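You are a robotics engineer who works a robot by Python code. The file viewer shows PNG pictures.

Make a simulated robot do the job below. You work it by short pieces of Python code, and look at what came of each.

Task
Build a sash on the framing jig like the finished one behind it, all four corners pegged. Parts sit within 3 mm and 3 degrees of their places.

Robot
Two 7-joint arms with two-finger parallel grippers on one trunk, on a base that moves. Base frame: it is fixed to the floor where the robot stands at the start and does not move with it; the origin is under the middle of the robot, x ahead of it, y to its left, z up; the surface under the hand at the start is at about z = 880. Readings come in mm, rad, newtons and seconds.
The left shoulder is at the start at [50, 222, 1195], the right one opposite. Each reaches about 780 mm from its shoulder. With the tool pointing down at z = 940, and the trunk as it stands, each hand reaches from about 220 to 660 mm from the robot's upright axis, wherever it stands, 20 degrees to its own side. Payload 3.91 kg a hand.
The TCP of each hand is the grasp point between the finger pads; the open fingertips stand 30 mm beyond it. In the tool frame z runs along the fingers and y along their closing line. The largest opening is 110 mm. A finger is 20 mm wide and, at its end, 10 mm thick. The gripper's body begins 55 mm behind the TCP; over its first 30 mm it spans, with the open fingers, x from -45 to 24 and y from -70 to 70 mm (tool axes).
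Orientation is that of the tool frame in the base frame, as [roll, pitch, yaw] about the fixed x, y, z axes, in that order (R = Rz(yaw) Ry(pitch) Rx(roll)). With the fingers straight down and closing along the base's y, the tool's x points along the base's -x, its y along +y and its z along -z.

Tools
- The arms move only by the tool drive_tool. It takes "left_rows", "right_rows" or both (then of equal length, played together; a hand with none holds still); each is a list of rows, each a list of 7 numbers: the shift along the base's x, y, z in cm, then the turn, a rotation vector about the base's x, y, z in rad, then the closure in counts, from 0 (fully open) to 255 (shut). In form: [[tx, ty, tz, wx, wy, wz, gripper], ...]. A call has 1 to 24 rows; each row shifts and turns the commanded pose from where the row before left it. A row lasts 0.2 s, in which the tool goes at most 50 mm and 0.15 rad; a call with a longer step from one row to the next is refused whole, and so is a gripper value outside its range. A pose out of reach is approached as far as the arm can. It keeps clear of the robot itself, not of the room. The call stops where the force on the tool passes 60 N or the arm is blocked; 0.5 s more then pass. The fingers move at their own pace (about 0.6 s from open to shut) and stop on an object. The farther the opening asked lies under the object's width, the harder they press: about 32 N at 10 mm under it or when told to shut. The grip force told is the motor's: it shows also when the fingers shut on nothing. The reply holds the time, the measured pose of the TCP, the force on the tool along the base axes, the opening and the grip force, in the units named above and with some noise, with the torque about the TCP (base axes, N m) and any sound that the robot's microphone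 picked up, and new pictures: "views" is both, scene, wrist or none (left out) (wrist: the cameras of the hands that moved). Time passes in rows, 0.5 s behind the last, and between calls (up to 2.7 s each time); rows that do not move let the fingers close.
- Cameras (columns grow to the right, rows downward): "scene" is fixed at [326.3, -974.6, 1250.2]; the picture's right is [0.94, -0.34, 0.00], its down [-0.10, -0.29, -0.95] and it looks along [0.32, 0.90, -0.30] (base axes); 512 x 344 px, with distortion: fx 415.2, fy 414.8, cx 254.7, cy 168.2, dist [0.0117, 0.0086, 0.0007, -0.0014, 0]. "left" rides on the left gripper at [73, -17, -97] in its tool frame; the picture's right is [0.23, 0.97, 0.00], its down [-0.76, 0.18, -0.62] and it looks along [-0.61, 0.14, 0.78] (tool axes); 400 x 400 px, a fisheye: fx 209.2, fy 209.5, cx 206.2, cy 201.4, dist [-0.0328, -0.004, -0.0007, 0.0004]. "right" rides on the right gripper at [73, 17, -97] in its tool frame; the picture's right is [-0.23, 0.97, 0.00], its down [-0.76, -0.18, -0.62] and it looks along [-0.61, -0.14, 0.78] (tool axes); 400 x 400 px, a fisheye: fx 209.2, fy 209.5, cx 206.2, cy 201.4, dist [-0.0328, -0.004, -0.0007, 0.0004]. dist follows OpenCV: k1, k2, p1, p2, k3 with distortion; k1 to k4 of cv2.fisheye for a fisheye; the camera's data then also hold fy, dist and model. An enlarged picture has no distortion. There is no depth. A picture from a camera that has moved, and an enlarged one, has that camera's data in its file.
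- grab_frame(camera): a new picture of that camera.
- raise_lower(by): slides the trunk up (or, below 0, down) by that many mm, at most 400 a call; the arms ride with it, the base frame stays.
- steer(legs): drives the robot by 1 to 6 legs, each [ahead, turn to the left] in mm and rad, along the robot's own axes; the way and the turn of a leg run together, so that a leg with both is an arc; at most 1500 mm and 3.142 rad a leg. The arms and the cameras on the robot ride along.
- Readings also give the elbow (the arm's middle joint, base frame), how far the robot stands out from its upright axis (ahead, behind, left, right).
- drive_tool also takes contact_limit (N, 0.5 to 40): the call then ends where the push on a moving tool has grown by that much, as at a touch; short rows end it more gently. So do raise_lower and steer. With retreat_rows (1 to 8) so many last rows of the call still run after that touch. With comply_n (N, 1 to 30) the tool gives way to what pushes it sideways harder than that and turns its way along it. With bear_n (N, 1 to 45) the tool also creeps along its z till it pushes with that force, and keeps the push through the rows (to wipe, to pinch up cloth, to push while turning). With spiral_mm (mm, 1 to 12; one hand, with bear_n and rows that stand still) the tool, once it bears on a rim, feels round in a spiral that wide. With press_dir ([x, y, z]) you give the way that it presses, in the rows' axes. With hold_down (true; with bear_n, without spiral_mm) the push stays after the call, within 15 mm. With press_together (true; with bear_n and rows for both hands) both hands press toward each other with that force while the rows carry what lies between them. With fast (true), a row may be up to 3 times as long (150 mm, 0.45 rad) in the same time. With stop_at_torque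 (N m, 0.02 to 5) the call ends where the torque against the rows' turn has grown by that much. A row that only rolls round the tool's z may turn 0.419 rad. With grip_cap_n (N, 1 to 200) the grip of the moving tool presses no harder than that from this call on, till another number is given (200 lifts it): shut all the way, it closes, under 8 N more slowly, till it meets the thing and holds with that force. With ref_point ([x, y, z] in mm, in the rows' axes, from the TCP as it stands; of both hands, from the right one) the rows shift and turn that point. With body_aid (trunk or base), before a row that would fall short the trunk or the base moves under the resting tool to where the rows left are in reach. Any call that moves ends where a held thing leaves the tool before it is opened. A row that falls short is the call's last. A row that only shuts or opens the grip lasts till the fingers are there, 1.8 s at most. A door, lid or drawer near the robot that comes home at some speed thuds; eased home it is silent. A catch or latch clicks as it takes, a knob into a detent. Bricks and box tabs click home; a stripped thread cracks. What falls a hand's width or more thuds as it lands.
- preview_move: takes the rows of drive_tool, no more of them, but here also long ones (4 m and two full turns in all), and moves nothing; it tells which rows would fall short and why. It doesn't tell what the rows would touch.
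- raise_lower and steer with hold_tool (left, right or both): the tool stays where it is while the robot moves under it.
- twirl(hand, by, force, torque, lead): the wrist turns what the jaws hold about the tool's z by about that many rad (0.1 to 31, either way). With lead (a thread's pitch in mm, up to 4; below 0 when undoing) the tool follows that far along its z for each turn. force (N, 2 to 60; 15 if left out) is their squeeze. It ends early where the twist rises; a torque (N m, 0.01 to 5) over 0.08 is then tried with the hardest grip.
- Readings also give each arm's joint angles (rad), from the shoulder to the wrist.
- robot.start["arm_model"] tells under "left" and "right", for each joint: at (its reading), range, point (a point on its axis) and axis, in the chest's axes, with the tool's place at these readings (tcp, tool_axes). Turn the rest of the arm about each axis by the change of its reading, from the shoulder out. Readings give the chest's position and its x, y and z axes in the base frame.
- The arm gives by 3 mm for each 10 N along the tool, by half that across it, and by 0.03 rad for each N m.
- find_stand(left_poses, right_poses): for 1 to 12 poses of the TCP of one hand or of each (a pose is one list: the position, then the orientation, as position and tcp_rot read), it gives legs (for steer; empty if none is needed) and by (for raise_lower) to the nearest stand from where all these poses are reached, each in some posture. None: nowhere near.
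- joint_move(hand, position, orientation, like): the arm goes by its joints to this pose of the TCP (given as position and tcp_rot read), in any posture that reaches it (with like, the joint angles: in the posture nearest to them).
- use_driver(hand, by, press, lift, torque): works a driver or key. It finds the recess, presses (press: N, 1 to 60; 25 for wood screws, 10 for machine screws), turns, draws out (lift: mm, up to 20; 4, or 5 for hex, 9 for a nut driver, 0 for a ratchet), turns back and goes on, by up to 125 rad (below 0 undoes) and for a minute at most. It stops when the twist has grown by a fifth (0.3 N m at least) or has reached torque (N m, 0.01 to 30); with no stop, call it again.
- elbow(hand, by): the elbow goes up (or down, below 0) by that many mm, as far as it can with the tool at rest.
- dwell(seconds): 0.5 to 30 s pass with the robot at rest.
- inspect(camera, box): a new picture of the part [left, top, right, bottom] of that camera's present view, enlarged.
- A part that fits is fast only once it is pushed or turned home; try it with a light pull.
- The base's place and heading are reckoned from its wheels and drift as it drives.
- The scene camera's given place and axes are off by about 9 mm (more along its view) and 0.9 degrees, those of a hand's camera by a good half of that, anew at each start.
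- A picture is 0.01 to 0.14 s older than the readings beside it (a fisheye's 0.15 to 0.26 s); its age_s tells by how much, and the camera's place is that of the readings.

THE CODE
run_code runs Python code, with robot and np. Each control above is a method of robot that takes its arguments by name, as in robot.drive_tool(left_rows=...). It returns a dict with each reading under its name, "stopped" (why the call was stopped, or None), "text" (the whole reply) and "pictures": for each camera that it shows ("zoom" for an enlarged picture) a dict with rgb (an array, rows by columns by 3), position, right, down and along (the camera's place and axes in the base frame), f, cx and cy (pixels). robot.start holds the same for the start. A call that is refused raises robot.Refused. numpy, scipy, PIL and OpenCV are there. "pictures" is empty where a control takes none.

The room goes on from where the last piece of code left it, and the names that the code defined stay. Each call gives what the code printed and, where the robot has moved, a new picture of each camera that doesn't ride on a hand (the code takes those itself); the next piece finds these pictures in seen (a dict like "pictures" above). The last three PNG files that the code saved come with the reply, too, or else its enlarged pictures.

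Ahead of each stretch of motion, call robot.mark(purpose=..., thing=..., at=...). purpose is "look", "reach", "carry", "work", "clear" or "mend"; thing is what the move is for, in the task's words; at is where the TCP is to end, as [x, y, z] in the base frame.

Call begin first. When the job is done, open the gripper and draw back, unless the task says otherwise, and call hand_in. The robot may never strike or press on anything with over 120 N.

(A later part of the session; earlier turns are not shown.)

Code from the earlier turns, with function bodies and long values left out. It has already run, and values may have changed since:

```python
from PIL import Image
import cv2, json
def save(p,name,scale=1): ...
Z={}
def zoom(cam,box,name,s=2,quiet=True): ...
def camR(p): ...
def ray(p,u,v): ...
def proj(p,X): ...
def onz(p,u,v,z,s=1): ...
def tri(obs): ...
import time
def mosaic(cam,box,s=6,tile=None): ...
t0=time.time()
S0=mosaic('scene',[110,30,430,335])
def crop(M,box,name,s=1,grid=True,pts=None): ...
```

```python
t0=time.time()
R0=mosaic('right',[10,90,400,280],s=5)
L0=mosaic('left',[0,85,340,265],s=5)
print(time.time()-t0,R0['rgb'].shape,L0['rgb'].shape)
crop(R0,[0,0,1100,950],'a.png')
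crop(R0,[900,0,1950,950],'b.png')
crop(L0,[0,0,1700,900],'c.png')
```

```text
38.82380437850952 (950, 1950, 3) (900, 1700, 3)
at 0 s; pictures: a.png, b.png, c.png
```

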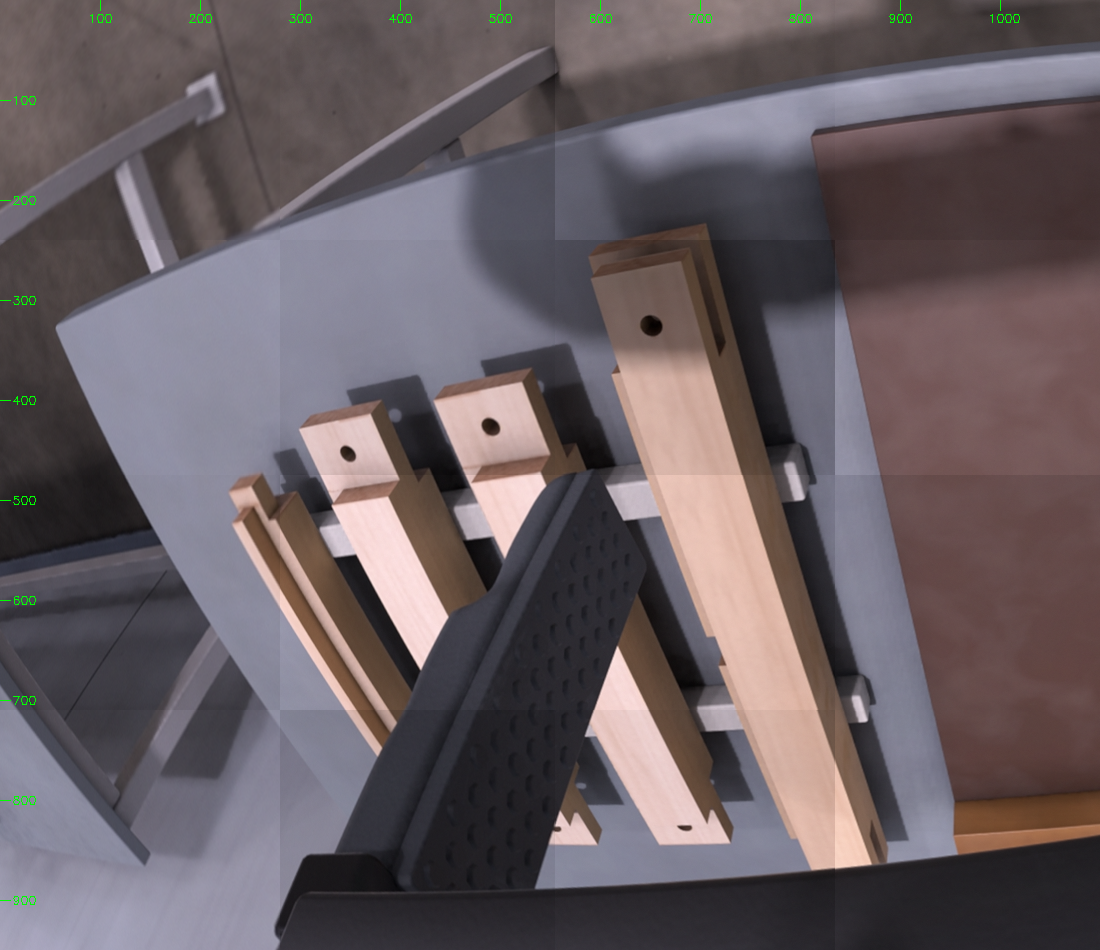

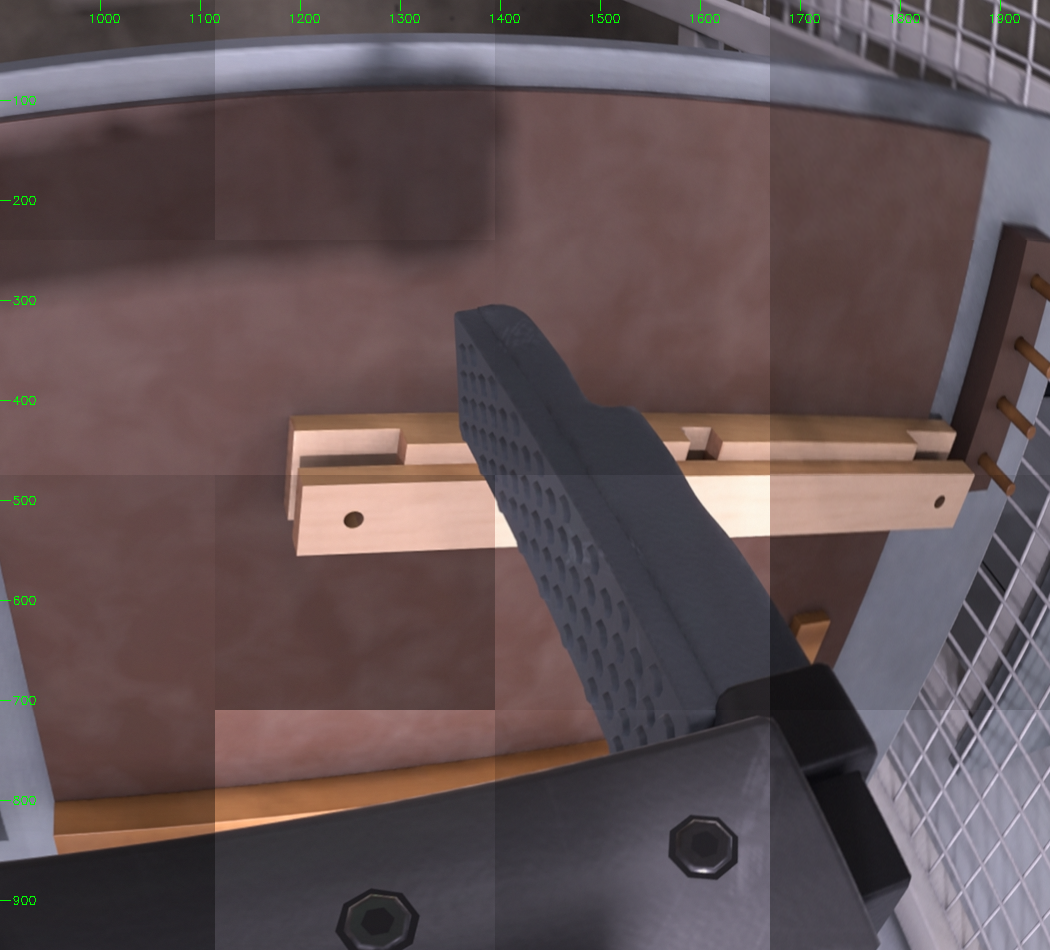

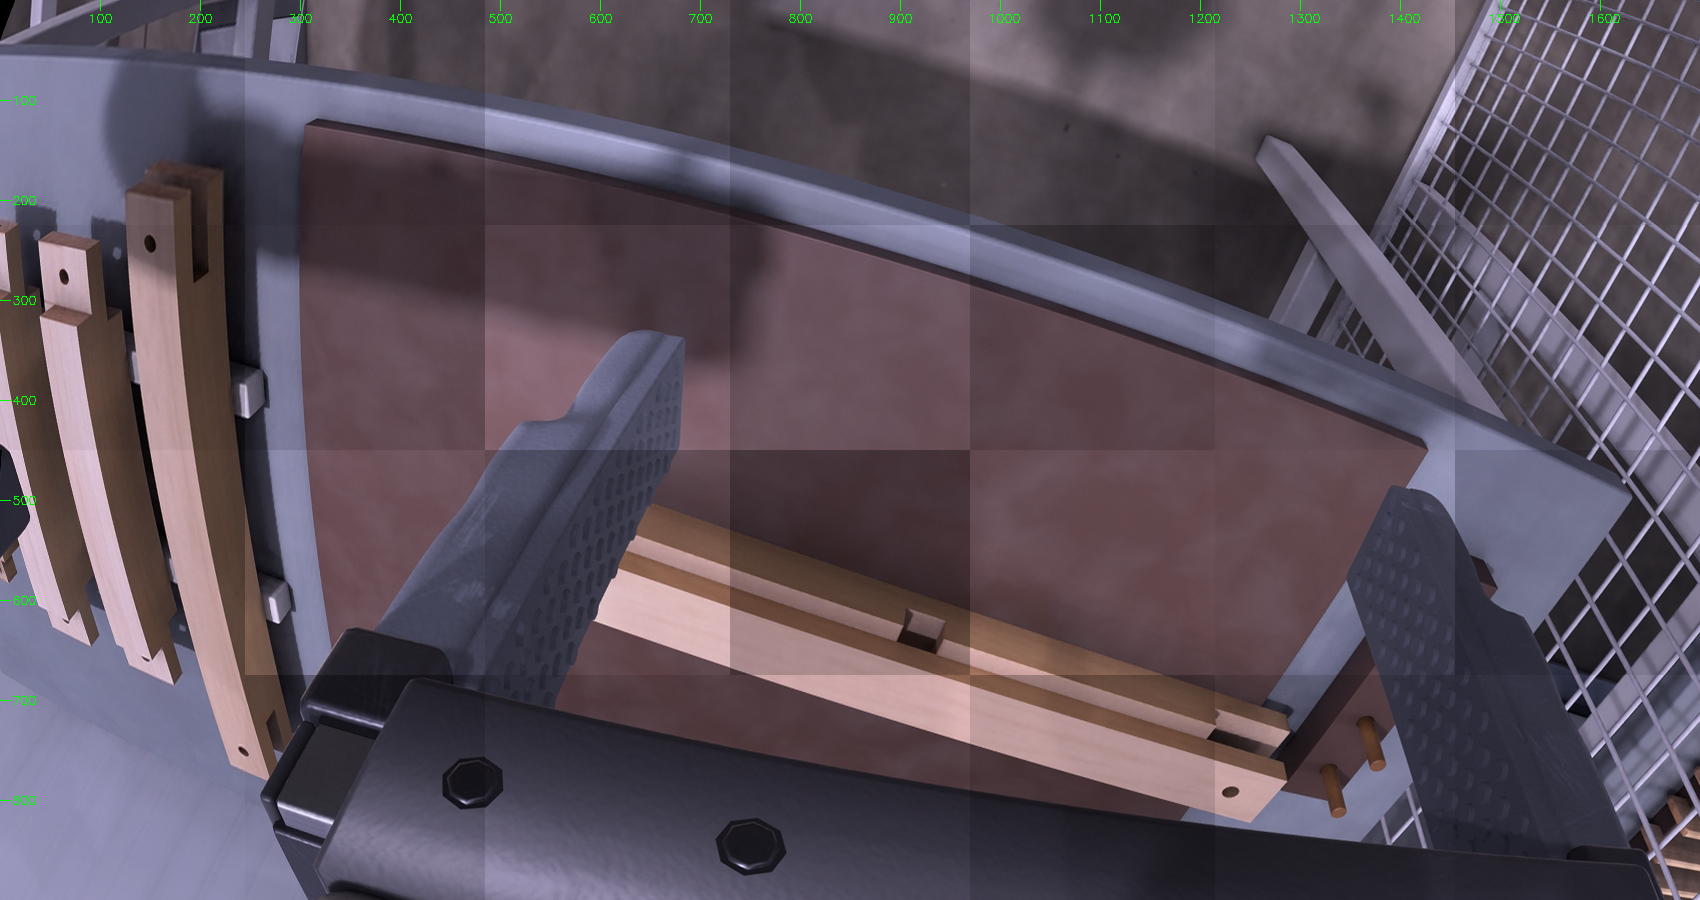

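```python
src=r'''
import numpy as np, cv2
from scipy.spatial.transform import Rotation as Rot
from scipy.optimize import least_squares
def Rz(a):
    c,s=np.cos(a),np.sin(a); return np.array([[c,-s,0],[s,c,0],[0,0,1.]])
# part frames: u along the length (centred), v from the outer edge (0) to the inner edge (W), z from the underside
def place(P,name,X):
    X=np.atleast_2d(np.array(X,float))
    R=Rz(np.radians(P[name+'.a']))
    if name+'.rx' in P: R=R@Rot.from_rotvec(np.radians([P[name+'.rx'],P[name+'.ry'],0])).as_matrix()
    z=P[name+'.z'] if name+'.z' in P else P[ZOF[name]]
    return X@R.T+np.array([P[name+'.x'],P[name+'.y'],z])
def corrected(P,M):
    c=M['cam']; R=M['R0'] if 'R0' in M else M.setdefault('R0',camR(M))
    dr=np.radians([P[c+'.r%d'%i] for i in range(3)]); dt=np.array([P[c+'.t%d'%i] for i in range(3)])
    Rw=R.T@Rot.from_rotvec(dr).as_matrix(); pos=np.array(M['position'])+R.T@dt
    v=M.get('view')
    if v and v+'.r0' in P:
        Rw=Rot.from_rotvec(np.radians([P[v+'.r%d'%i] for i in range(3)])).as_matrix()@Rw
        pos=pos+np.array([P[v+'.t%d'%i] for i in range(3)])
    st=M.get('stand')
    if st and c!='scene':
        Q=Rz(np.radians(P[st+'.a'])); c0=np.array([600.,100,0])
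        Rw=Q@Rw; pos=Q@(pos-c0)+c0+np.array([P[st+'.x'],P[st+'.y'],0])
    D={k:M[k] for k in ('f','fy','cx','cy','dist','model') if k in M}
    D.update(position=pos,right=Rw[:,0],down=Rw[:,1],along=Rw[:,2]); return D
'''
exec(src)
ZOF={'A':'zb','B':'zr','R1':'zr','R2':'zr','M':'zr','J':'zb'}
P=dict(L=450,W=50,Wt=40,T=48,z1=16,z2=32,Ws=50,hu=25,hv=20,mw=11,Lr=360,rz1=16.3,rz2=31.7,Lb=300,Wb=30,Wbt=10,Wbn=20,zb=895,zr=903,tb=12,
  bw=550,fx=440,fh=30,fw=30,sy=500,sx=340,sh=12,sw=30,fy0=0,fy1=550)
P.update({'A.x':637,'A.y':255,'A.a':80,'B.x':612,'B.y':-185,'B.a':173,'R1.x':607,'R1.y':-285,'R1.a':174,'R2.x':597,'R2.y':-380,'R2.a':174,'M.x':590,'M.y':-480,'M.a':174,'J.x':365,'J.y':-99,'J.a':-5})
for c in ['scene','left','right']:
    for i in range(3): P[c+'.r%d'%i]=0.;P[c+'.t%d'%i]=0.
VIEWS={'S0':S0,'R0':R0,'L0':L0}
OBS=[]
def add(view,obj,lst,sig=1.0):
    for e,u,v in lst: OBS.append((view,obj,compile(e,'e','eval'),u,v,sig,e))
# for parts on the bearers +u is the near end; for A +u is the left (+y) end
add('S0','B',[('L/2,0,T',225,962),('L/2,Wt,T',225,1008),('L/2,Wt,z2',228,1051),('L/2,W,z1',230,1108),('L/2,W,0',233,1150),('L/2-Ws,W,z2',402,1052),('L/2-Ws,W,z1',404,1093),('L/2-hu,hv,T',309.5,977.5),('L/2-hu,hv,z1',315,1061),
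('-L/2,0,T',1490,871),('-L/2,Wt,T',1543,908),('-L/2,Wt,z2',1541,946),('-L/2,W,z1',1552,997),('-L/2,W,0',1549,1034),('-L/2+Ws,W,z2',1415,969),('-L/2+hu,hv,T',1448.5,894),('-L/2+hu,hv,z1',1442,969.5),('mw,W,z2',900,1010),('-mw,W,z2',965,1005)])
def railpts(a):
    k=['Lr/2,0,rz2','Lr/2,W,rz2','Lr/2,W,rz1','Lr/2-Wt,0,T','Lr/2-Wt,Wt,T','Lr/2-Wt,Wt,z2','Lr/2-hv,hu,rz2','-Lr/2+Wt,0,T','-Lr/2+Wt,Wt,T','-Lr/2+Wt,Wt,z2','-Lr/2,0,rz2','-Lr/2,W,rz2','-Lr/2,W,rz1','-Lr/2+hv,hu,rz2']
    return [(e,)+p for e,p in zip(k,a)]
add('S0','R1',railpts([(397,1114),(408,1191),(410,1236),(535,1056),(552,1111),(553,1158),(473.5,1145),(1371,984),(1427,1032),(1424,1075),(1482,1017),(1562,1079),(1559,1120),(1463.5,1053)]))
add('S0','R2',railpts([(418,1261),(430,1362),(432,1412),(575,1195),(593,1267),(594,1319),(505,1301),(1519,1110),(1589,1172),(1585,1219),(1645,1146),(1743,1227),(1738,1271),(1626,1191.5)])+[('Lr/2-W,W,rz1',649,1389),('-Lr/2+W,W,rz1',1560,1291)])
add('S0','M',[('Lr/2-Wt,-Wbt/2,T',637,1428),('Lr/2-Wt,Wbt/2,T',644,1451),('Lr/2-Wt,Wbt/2,z2',645,1509),('Lb/2,-Wbn/2,rz2',577,1479),('Lb/2,Wbn/2,rz2',591,1532),('Lb/2,Wbn/2,rz1',592,1588),('Lr/2-W,Wb/2,z2',710,1533),('Lr/2-W,Wb/2,0',710,1645),
('-Lr/2+Wt,-Wbt/2,T',1736,1297),('-Lr/2+Wt,Wbt/2,T',1757,1316),('-Lr/2+Wt,Wbt/2,z2',1752,1368),('-Lb/2,-Wbn/2,rz2',1762,1334),('-Lb/2,Wbn/2,rz2',1810,1376),('-Lb/2,Wbn/2,rz1',1805,1426),('-Lr/2+W,Wb/2,z2',1733,1401),('-Lr/2+W,Wb/2,0',1721,1503)])
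add('S0','A',[('-L/2,0,T',683,777),('-L/2,Wt,T',583,781),('-L/2,0,z2',683,810),('-L/2,Wt,z2',585,814),('-L/2,0,z1',684,841),('-L/2,W,z1',557,847),('-L/2,0,0',684,873),('-L/2,W,0',558,878),('-L/2+hu,hv,T',629,761),('L/2-hu,hv,T',578,570.5),('L/2,0,T',612,561),('L/2,Wt,T',541,563)])
add('S0','J',[('0,0,0',151,1053),('0,0,-tb',153,1082),('0,bw,0',190,657),('fx,fy1,fh',943,576),('fx+fw,fy1,fh',988,574),('sx,sy+sw,sh',797,626),('sx,sy,sh',807,637),('sx,sy,0',807,655),('fx,sy,sh',970,630),('fx,sy,0',970,648)],1.5)
add('R0','B',[('L/2,Wt,T',592,278),('L/2,0,T',682,261),('L/2-hu,hv,T',651,325),('L/2,0,0',707,224)])
add('R0','R1',[('Lr/2,W,rz2',435,399),('Lr/2,0,rz2',521,382),('Lr/2-hv,hu,rz2',490.5,426.5),('Lr/2-Wt,Wt,T',471,483),('Lr/2-Wt,0,T',541,471),('-Lr/2,W,rz2',660,844),('-Lr/2,0,rz2',729,843)])
add('R0','R2',[('Lr/2,W,rz2',300,429),('Lr/2,0,rz2',370,415),('Lr/2-hv,hu,rz2',348,453.5),('Lr/2-Wt,Wt,T',332,505),('Lr/2-Wt,0,T',388,494),('-Lr/2,0,rz2',596,844)])
add('R0','M',[('Lb/2,Wbn/2,rz2',229,491),('Lb/2,-Wbn/2,rz2',250,488),('Lr/2-Wt,Wbt/2,T',233,523),('Lr/2-Wt,-Wbt/2,T',242,521),('Lr/2-W,-Wb/2,0',297,492)],1.5)
add('R0','J',[('0,0,0',812,135),('0,bw,0',1889,141),('fx,fy0,0',954,801),('fx,fy0,fh',954,836)],1.5)
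add('R0','A',[('-L/2,Wt,T',1202,486),('-L/2,0,T',1197,555),('-L/2+hu,hv,T',1253.5,519.5),('-L/2,W,0',1190,417),('L/2,Wt,T',1874,474),('L/2,0,T',1853,526),('L/2-hu,hv,T',1839,501.5)])
add('L0','B',[('L/2,Wt,T',126,195),('L/2,0,T',174,199),('L/2-hu,hv,T',150,243.5),('-L/2+hu,hv,T',243,751),('L/2,0,0',223,169)])
add('L0','R1',[('Lr/2,W,rz2',39,243),('Lr/2,0,rz2',85,249),('Lr/2-hv,hu,rz2',64,276)])
add('L0','J',[('0,0,0',306,124),('0,bw,0',1427,449)],1.5)
add('L0','A',[('L/2,Wt,T',1287,780),('L/2,0,T',1250,822),('L/2-hu,hv,T',1230,791.5)])
PRIOR={}
for c,k in [('scene',1),('left',.55),('right',.55)]:
    for i in range(3): PRIOR[c+'.r%d'%i]=(0,.52*k); PRIOR[c+'.t%d'%i]=(0,(5.2 if i<2 else 8)*k)
PRIOR['fy1']=(550,20)
def fit0(free):
    x0=np.array([P[k] for k in free],float)
    def res(x):
        Q=dict(P);Q.update(zip(free,x)); C={v:corrected(Q,M) for v,M in VIEWS.items()}
        r=[(proj(C[v],place(Q,o,eval(e,{},Q)))[0]-[u,w])/s for v,o,e,u,w,s,_ in OBS]
        return np.concatenate(r+[[(Q[k]-m)/s for k,(m,s) in PRIOR.items()]])
    s=least_squares(res,x0,loss='soft_l1',f_scale=2,x_scale='jac')
    P.update(zip(free,s.x)); sd=np.sqrt(np.diag(np.linalg.pinv(s.jac.T@s.jac)))
    r=res(s.x)[:2*len(OBS)].reshape(-1,2); print('rms',np.sqrt((r**2).mean()))
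    for o,e in zip(OBS,r):
        if np.hypot(*e)>2.5: print('big',o[0],o[1],o[6],e)
    print('; '.join('%s=%.2f(%.2f)'%(k,P[k],d) for k,d in zip(free,sd)))
fit0(list(P))
```

```text
rms 0.6395263580463334
big L0 B L/2,Wt,T [-0.6  -3.58]
big L0 R1 Lr/2,W,rz2 [-0.8  -2.69]
L=462.38(3.32); W=54.33(0.40); Wt=42.12(0.32); T=43.92(0.36); z1=14.36(0.25); z2=29.11(0.27); Ws=54.59(0.45); hu=27.14(0.25); hv=20.85(0.20); mw=11.35(0.26); Lr=360.96(2.60); rz1=14.71(0.23); rz2=28.73(0.28); Lb=302.76(2.20); Wb=34.00(0.57); Wbt=9.69(0.33); Wbn=21.45(0.36); zb=889.99(4.15); zr=897.82(4.10); tb=12.32(0.70); bw=601.17(4.39); fx=452.74(3.39); fh=30.49(1.05); fw=28.72(1.35); sy=534.80(4.71); sx=353.23(2.70); sh=11.07(0.85); sw=29.43(3.64); fy0=-0.06(1.06); fy1=598.44(6.26); A.x=644.46(3.98); A.y=254.85(3.01); A.a=79.80(0.19); B.x=622.49(3.48); B.y=-186.62(3.07); B.a=173.57(0.20); R1.x=610.93(3.42); R1.y=-286.91(3.49); R1.a=174.06(0.20); R2.x=600.27(3.40); R2.y=-387.15(3.99); R2.a=172.96(0.20); M.x=586.41(3.41); M.y=-509.05(4.67); M.a=173.94(0.20); J.x=368.75(2.72); J.y=-103.36(2.56); J.a=-6.42(0.19); scene.r0=-0.19(0.04); scene.t0=2.46(4.09); scene.r1=0.04(0.18); scene.t1=6.27(3.78); scene.r2=-0.49(0.06); scene.t2=7.33(6.96); left.r0=0.03(0.14); left.t0=-2.25(2.66); left.r1=-0.33(0.16); left.t1=1.72(2.26); left.r2=-0.27(0.15); left.t2=-12.03(3.62); right.r0=-0.15(0.10); right.t0=2.01(2.39); right.r1=-0.45(0.13); right.t1=-2.01(2.16); right.r2=-0.03(0.15); right.t2=1.20(3.42)
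at 0 s; pictures: none, as the robot has not moved
```

```python
zoom('scene',[0,170,200,344],'a',2,False); Z['legS']=Z['a']
zoom('right',[90,0,280,90],'b',2,False); Z['legR']=Z['b']
zoom('left',[80,0,240,70],'c',2,False); Z['legL']=Z['c']
```

```text
a (346, 512, 3) {'position': [326.3, -974.6, 1250.2], 'right': [0.9409, -0.3386, 0.0], 'down': [-0.1028, -0.2856, -0.9528], 'along': [0.3226, 0.8965, -0.3035], 'f': 826.6, 'cx': 520.5, 'cy': -3.5, 'age_s': 0.021}
b (400, 400, 3) {'position': [268.4, -2.6, 1338.7], 'right': [0.2277, 0.9737, 0.0021], 'down': [0.7609, -0.1793, 0.6236], 'along': [0.6076, -0.1405, -0.7817], 'f': 144.2, 'cx': 309.0, 'cy': 309.0, 'age_s': 0.199}
c (400, 400, 3) {'position': [234.1, 245.5, 1319.4], 'right': [-0.2277, 0.9738, -0.0005], 'down': [0.7625, 0.1786, 0.6218], 'along': [0.6056, 0.1412, -0.7831], 'f': 165.9, 'cx': 355.6, 'cy': 355.6, 'age_s': 0.166}
at 0 s; pictures: a.png, b.png, c.png
```

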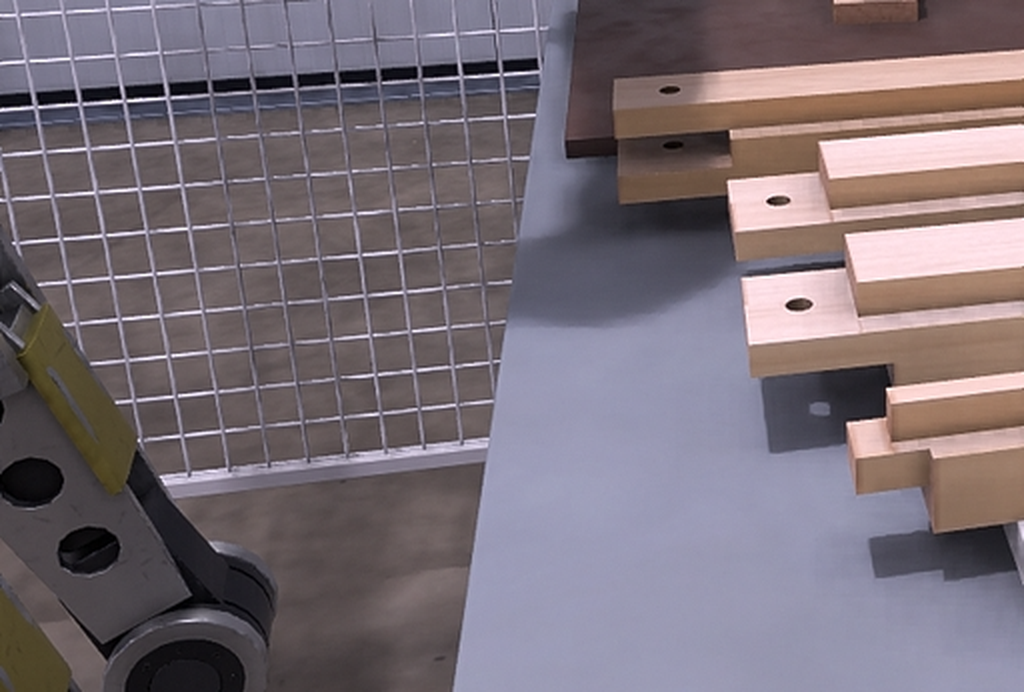

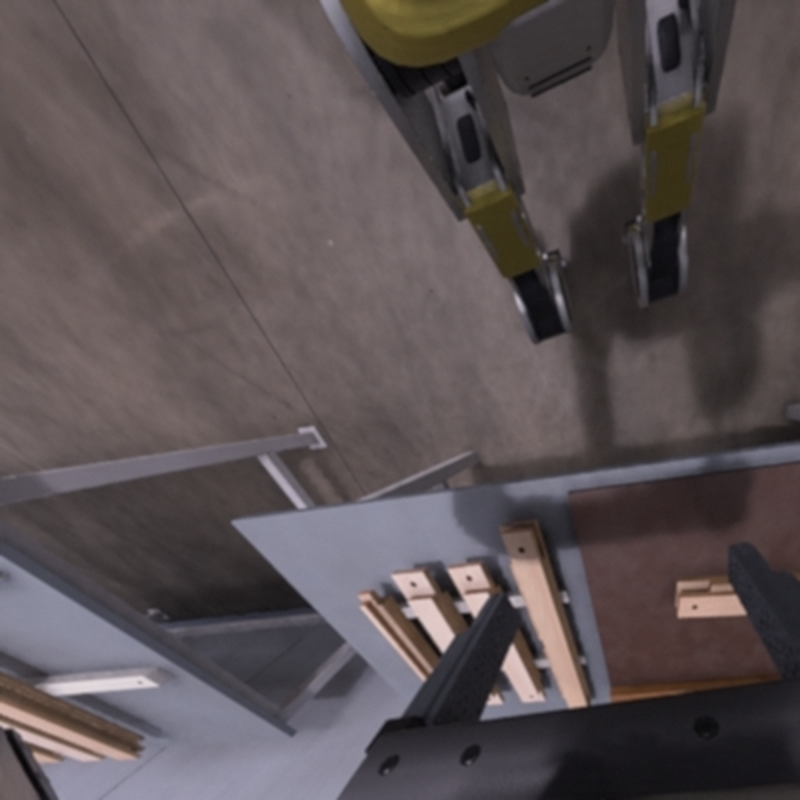

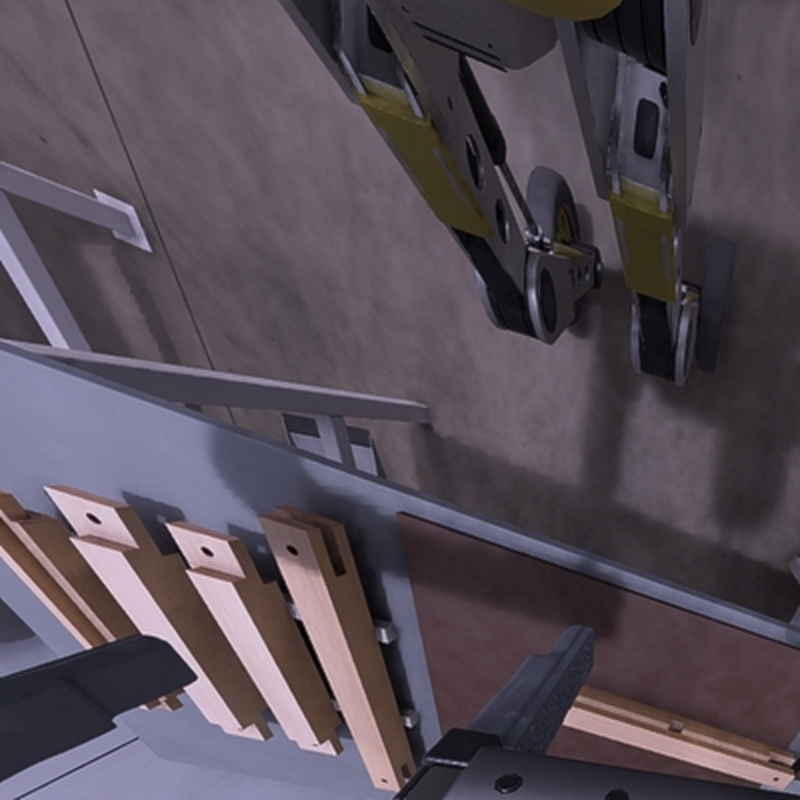

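```python
for k,c in [('legS','scene'),('legR','right'),('legL','left'),('zr_stile','right'),('zl_stile','left'),('zs_jigstile','scene'),('zs_modelbot','scene'),('zs_modeltop','scene')]: Z[k]['cam']=c
C=lambda M: corrected(P,M)
lr,ll,ls=C(Z['legR']),C(Z['legL']),C(Z['legS'])
print('L cover top',tri([(lr,674,110,2),(ll,640,200,2)]))
print('L cover bot',tri([(lr,665,218,2),(ll,655,302,2)]))
print('L knee',tri([(lr,662,298,2),(ll,660,380,2)]))
print('R knee',tri([(lr,550,336,2),(ll,515,333,2)]))
print('R cover top',tri([(lr,490,202,2),(ll,395,110,2)]))
print('L slot',tri([(lr,668,43,2),(ll,647,128,2)]))
print('pelvis vent',tri([(lr,560,84,2),(ll,468,52,2)]))
print('bench foot R', onz(lr,475,455,30,2), onz(ll,428,410,30,2), tri([(lr,475,455,2),(ll,428,408,2)]))
print('bench foot L', tri([(C(Z['zr_stile']),243,95,2),(C(Z['zl_stile']),597,28,2)]))
def toJ(X):
    return (np.atleast_2d(X)-[P['J.x'],P['J.y'],P['zb']])@Rz(np.radians(P['J.a']))
zt=P['zb']-P['tb']
print('bench corners',toJ(onz(C(R0),56,328,zt)),toJ(onz(C(L0),1631,497,zt)))
print('robot in J',toJ([0,0,0]))
s=C(S0)
for (a,b) in [((327,546),(744,278)),((403,543.5),(694,336)),((477,541),(652,387)),((551.5,538),(614,432))]:
    X,e=tri([(s,*a,1),(C(Z['zr_stile']),*b,2)]); print('peg top',X,e,toJ(X))
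for (a,b) in [((477,541),(1378,765)),((551.5,538),(1339,812))]:
    X,e=tri([(s,*a,1),(C(L0),*b,1)]); print('peg top',X,e,toJ(X))
X,e=tri([(s,284,600,1),(C(Z['zr_stile']),743,222,2)]);print('holder corner',X,e,toJ(X))
crop(S0,[1100,0,1750,950],'a.png',1.2)
crop(S0,[260,510,640,680],'b.png',3)
```

```text
L cover top (array([ 44.28, 115.71, 717.58]), array([1.72, 1.72]))
L cover bot (array([ 83.36, 117.09, 581.36]), array([2.73, 2.73]))
L knee (array([151.19, 117.15, 456.35]), array([3.17, 3.17]))
R knee (array([ 154.66, -123.9 ,  494.93]), array([2.32, 2.32]))
R cover top (array([  50.01, -119.7 ,  718.73]), array([0.36, 0.36]))
L slot (array([ -1.68, 116.15, 704.56]), array([0.52, 0.52]))
pelvis vent (array([ 35.29,  -4.68, 803.96]), array([0.11, 0.11]))
bench foot R [ 339.18 -613.55   30.  ] [ 333.99 -594.87   30.  ] (array([ 342.17, -670.6 ,  -90.55]), array([3.61, 3.61]))
bench foot L (array([466.67, 601.22,  13.13]), array([1.76, 1.76]))
bench corners [[ -18.71 -552.9   -12.32]] [[-18.9  750.97 -12.32]]
robot in J [[-378.     61.46 -889.99]]
peg top [525.06 547.44 939.98] [0.26 0.26] [[ 82.52 664.21  49.99]]
peg top [569.64 541.62 939.67] [0.78 0.78] [[127.47 663.41  49.69]]
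peg top [614.2  536.76 939.51] [0.79 0.79] [[172.29 663.57  49.52]]
peg top [659.26 531.42 939.4 ] [1.27 1.27] [[217.67 663.31  49.42]]
peg top [614.58 535.9  940.12] [0.09 0.09] [[172.77 662.76  50.14]]
peg top [659.87 531.17 940.02] [0.4 0.4] [[218.31 663.12  50.04]]
holder corner [499.71 568.04 903.81] [0.28 0.28] [[ 55.02 681.84  13.82]]
at 0 s; pictures: a.png, b.png
```

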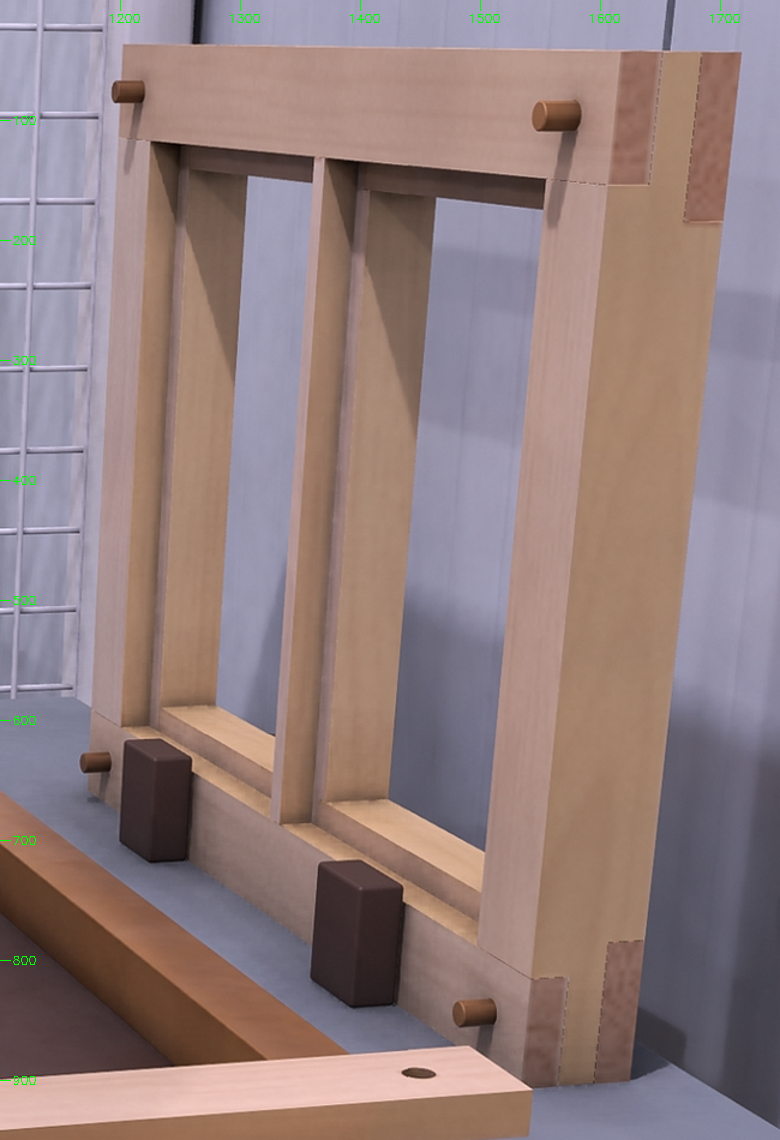

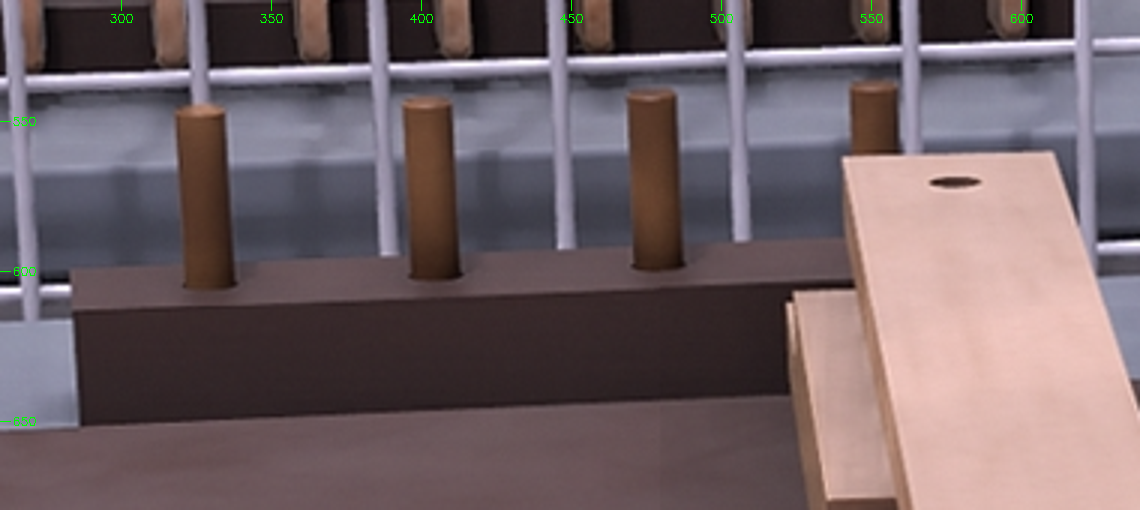

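```python
s=C(S0)
def fromJ(X): return place(P,'J',X)
def rm(x):
    mx,my,ML,MH,MT,pr=x; z0=-P['tb']
    pts=[(mx,my,z0+MH),(mx+MT,my,z0+MH),(mx,my+ML,z0+MH),(mx+MT,my,z0),(mx,my+ML,z0),(mx-pr,my+27,z0+MH-21),(mx-pr,my+ML-27,z0+MH-21),(mx-pr,my+27,z0+21),(mx-pr,my+ML-27,z0+21)]
    uv=[(1616.7,42.5),(1717.5,44),(1201.7,36.7),(1625,901),(1173,661),(1551,96),(1196.7,76),(1484,844.6),(1170,635)]
    return (proj(s,fromJ(pts))-uv).ravel()
q=least_squares(rm,[530,70,462,361,44,14]); print('model',q.x,np.abs(q.fun).max())
# cage bottom rail, seen by scene and both hand cameras
for z in [0,50,100,150,200]:
    print(z,toJ(onz(ls,165,490,z,2))[0],toJ(onz(ls,490,450,z,2))[0],toJ(onz(C(L0),1490,10,z))[0],toJ(onz(C(L0),1340,300,z))[0],toJ(onz(C(Z['zr_stile']),385,10,z,2))[0])
AM=robot.start['arm_model']
def fk(h,q):
    m=AM[h]; R=np.eye(3); t=np.zeros(3); pts=[]
    for i in range(7):
        p=np.array(m['point'][i]); a=np.array(m['axis'][i]); a=a/np.linalg.norm(a)
        pts.append(R@p+t)
        Ri=Rot.from_rotvec(a*(q[i]-m['at'][i])).as_matrix()
        t=R@(p-Ri@p)+t; R=R@Ri
    return R@np.array(m['tcp'])+t, R@np.array(m['tool_axes']).T, np.array(pts)
for h in ['left','right']:
    p,R,pts=fk(h,AM[h]['at']); print(h,p,np.linalg.norm(pts[3]-pts[1]),np.linalg.norm(pts[5]-pts[3]),np.linalg.norm(p-pts[5]))
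    for e in [0.035,.2,.4,.6,1,2,2.51]:
        q=list(AM[h]['at']);q[3]=e;pts=fk(h,q)[2];print(e,round(np.linalg.norm(pts[5]-pts[1])),end=' | ')
    print()
help(robot.drive_tool)
print([m for m in dir(robot) if not m.startswith('_')])
```

```text
model [580.91  68.77 463.27 361.86  44.16  12.07] 2.212737325149533
0 [-594.74 1125.52 -889.99] [-204.35 1129.39 -889.99] [-278.91  910.7  -889.99] [ 195.15  905.44 -889.99] [ -82.9   948.73 -889.99]
50 [-568.43 1045.34 -839.99] [-193.75 1049.05 -839.99] [-275.11  888.77 -839.99] [ 181.12  883.71 -839.99] [ -83.97  916.64 -839.99]
100 [-542.12  965.16 -789.99] [-183.16  968.72 -789.99] [-271.31  866.84 -789.99] [ 167.1   861.98 -789.99] [ -85.04  884.55 -789.99]
150 [-515.8   884.98 -739.99] [-172.56  888.38 -739.99] [-267.51  844.91 -739.99] [ 153.08  840.25 -739.99] [ -86.12  852.46 -739.99]
200 [-489.49  804.8  -689.99] [-161.97  808.04 -689.99] [-263.71  822.99 -689.99] [ 139.05  818.51 -689.99] [ -87.19  820.37 -689.99]
left [306.8 261.7  28.5] 298.27789056515735 288.626454089018 190.00002631578766
0.035 586 | 0.2 587 | 0.4 582 | 0.6 571 | 1 533 | 2 350 | 2.51 220 | 
right [340.7 -18.3  45.6] 298.27024658855936 288.67810793338657 190.0007631563621
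0.035 586 | 0.2 587 | 0.4 582 | 0.6 571 | 1 533 | 2 350 | 2.51 220 | 
Help on function call in module __main__:

call(**given)

['Refused', 'start']
at 0 s; pictures: none, as the robot has not moved
```

```python
zoom('right',[150,0,250,30],'a',2.5,False); Z['hipR']=Z['a'];Z['hipR']['cam']='right'
zoom('left',[130,0,215,25],'b',2.5,False); Z['hipL']=Z['b'];Z['hipL']['cam']='left'
zoom('scene',[0,0,140,70],'c',2,False)
print('inner plate',tri([(lr,636,143,2),(ll,600,197,2)]),'outer',tri([(lr,714,110,2),(ll,683,228,2)]))
r=robot.grab_frame(camera='left'); print(r.keys()); print(r['text'])
print([robot.grab_frame(camera='left')['pictures']['left']['position'] for i in range(3)])
```

```text
a (400, 400, 3) {'position': [268.4, -2.6, 1338.7], 'right': [0.2277, 0.9737, 0.0021], 'down': [0.7609, -0.1793, 0.6236], 'along': [0.6076, -0.1405, -0.7817], 'f': 495.0, 'cx': 226.8, 'cy': 882.2, 'age_s': 0.199}
b (400, 400, 3) {'position': [234.1, 245.5, 1319.4], 'right': [-0.2277, 0.9738, -0.0005], 'down': [0.7625, 0.1786, 0.6218], 'along': [0.6056, 0.1412, -0.7831], 'f': 553.4, 'cx': 362.3, 'cy': 1003.4, 'age_s': 0.166}
c (346, 512, 3) {'position': [326.3, -974.6, 1250.2], 'right': [0.9409, -0.3386, 0.0], 'down': [-0.1028, -0.2856, -0.9528], 'along': [0.3226, 0.8965, -0.3035], 'f': 1537.2, 'cx': 934.6, 'cy': 653.5, 'age_s': 0.021}
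inner plate (array([ 49.2 ,  70.95, 704.79]), array([0.88, 0.88])) outer (array([ 50.03, 162.34, 707.88]), array([0.27, 0.27]))
dict_keys(['stopped', 'text', 'taken', 'pictures'])
taken
[array([ 234.1,  245.5, 1319.4]), array([ 234.1,  245.5, 1319.4]), array([ 234.1,  245.5, 1319.4])]
at 0 s; pictures: a.png, b.png, c.png
```

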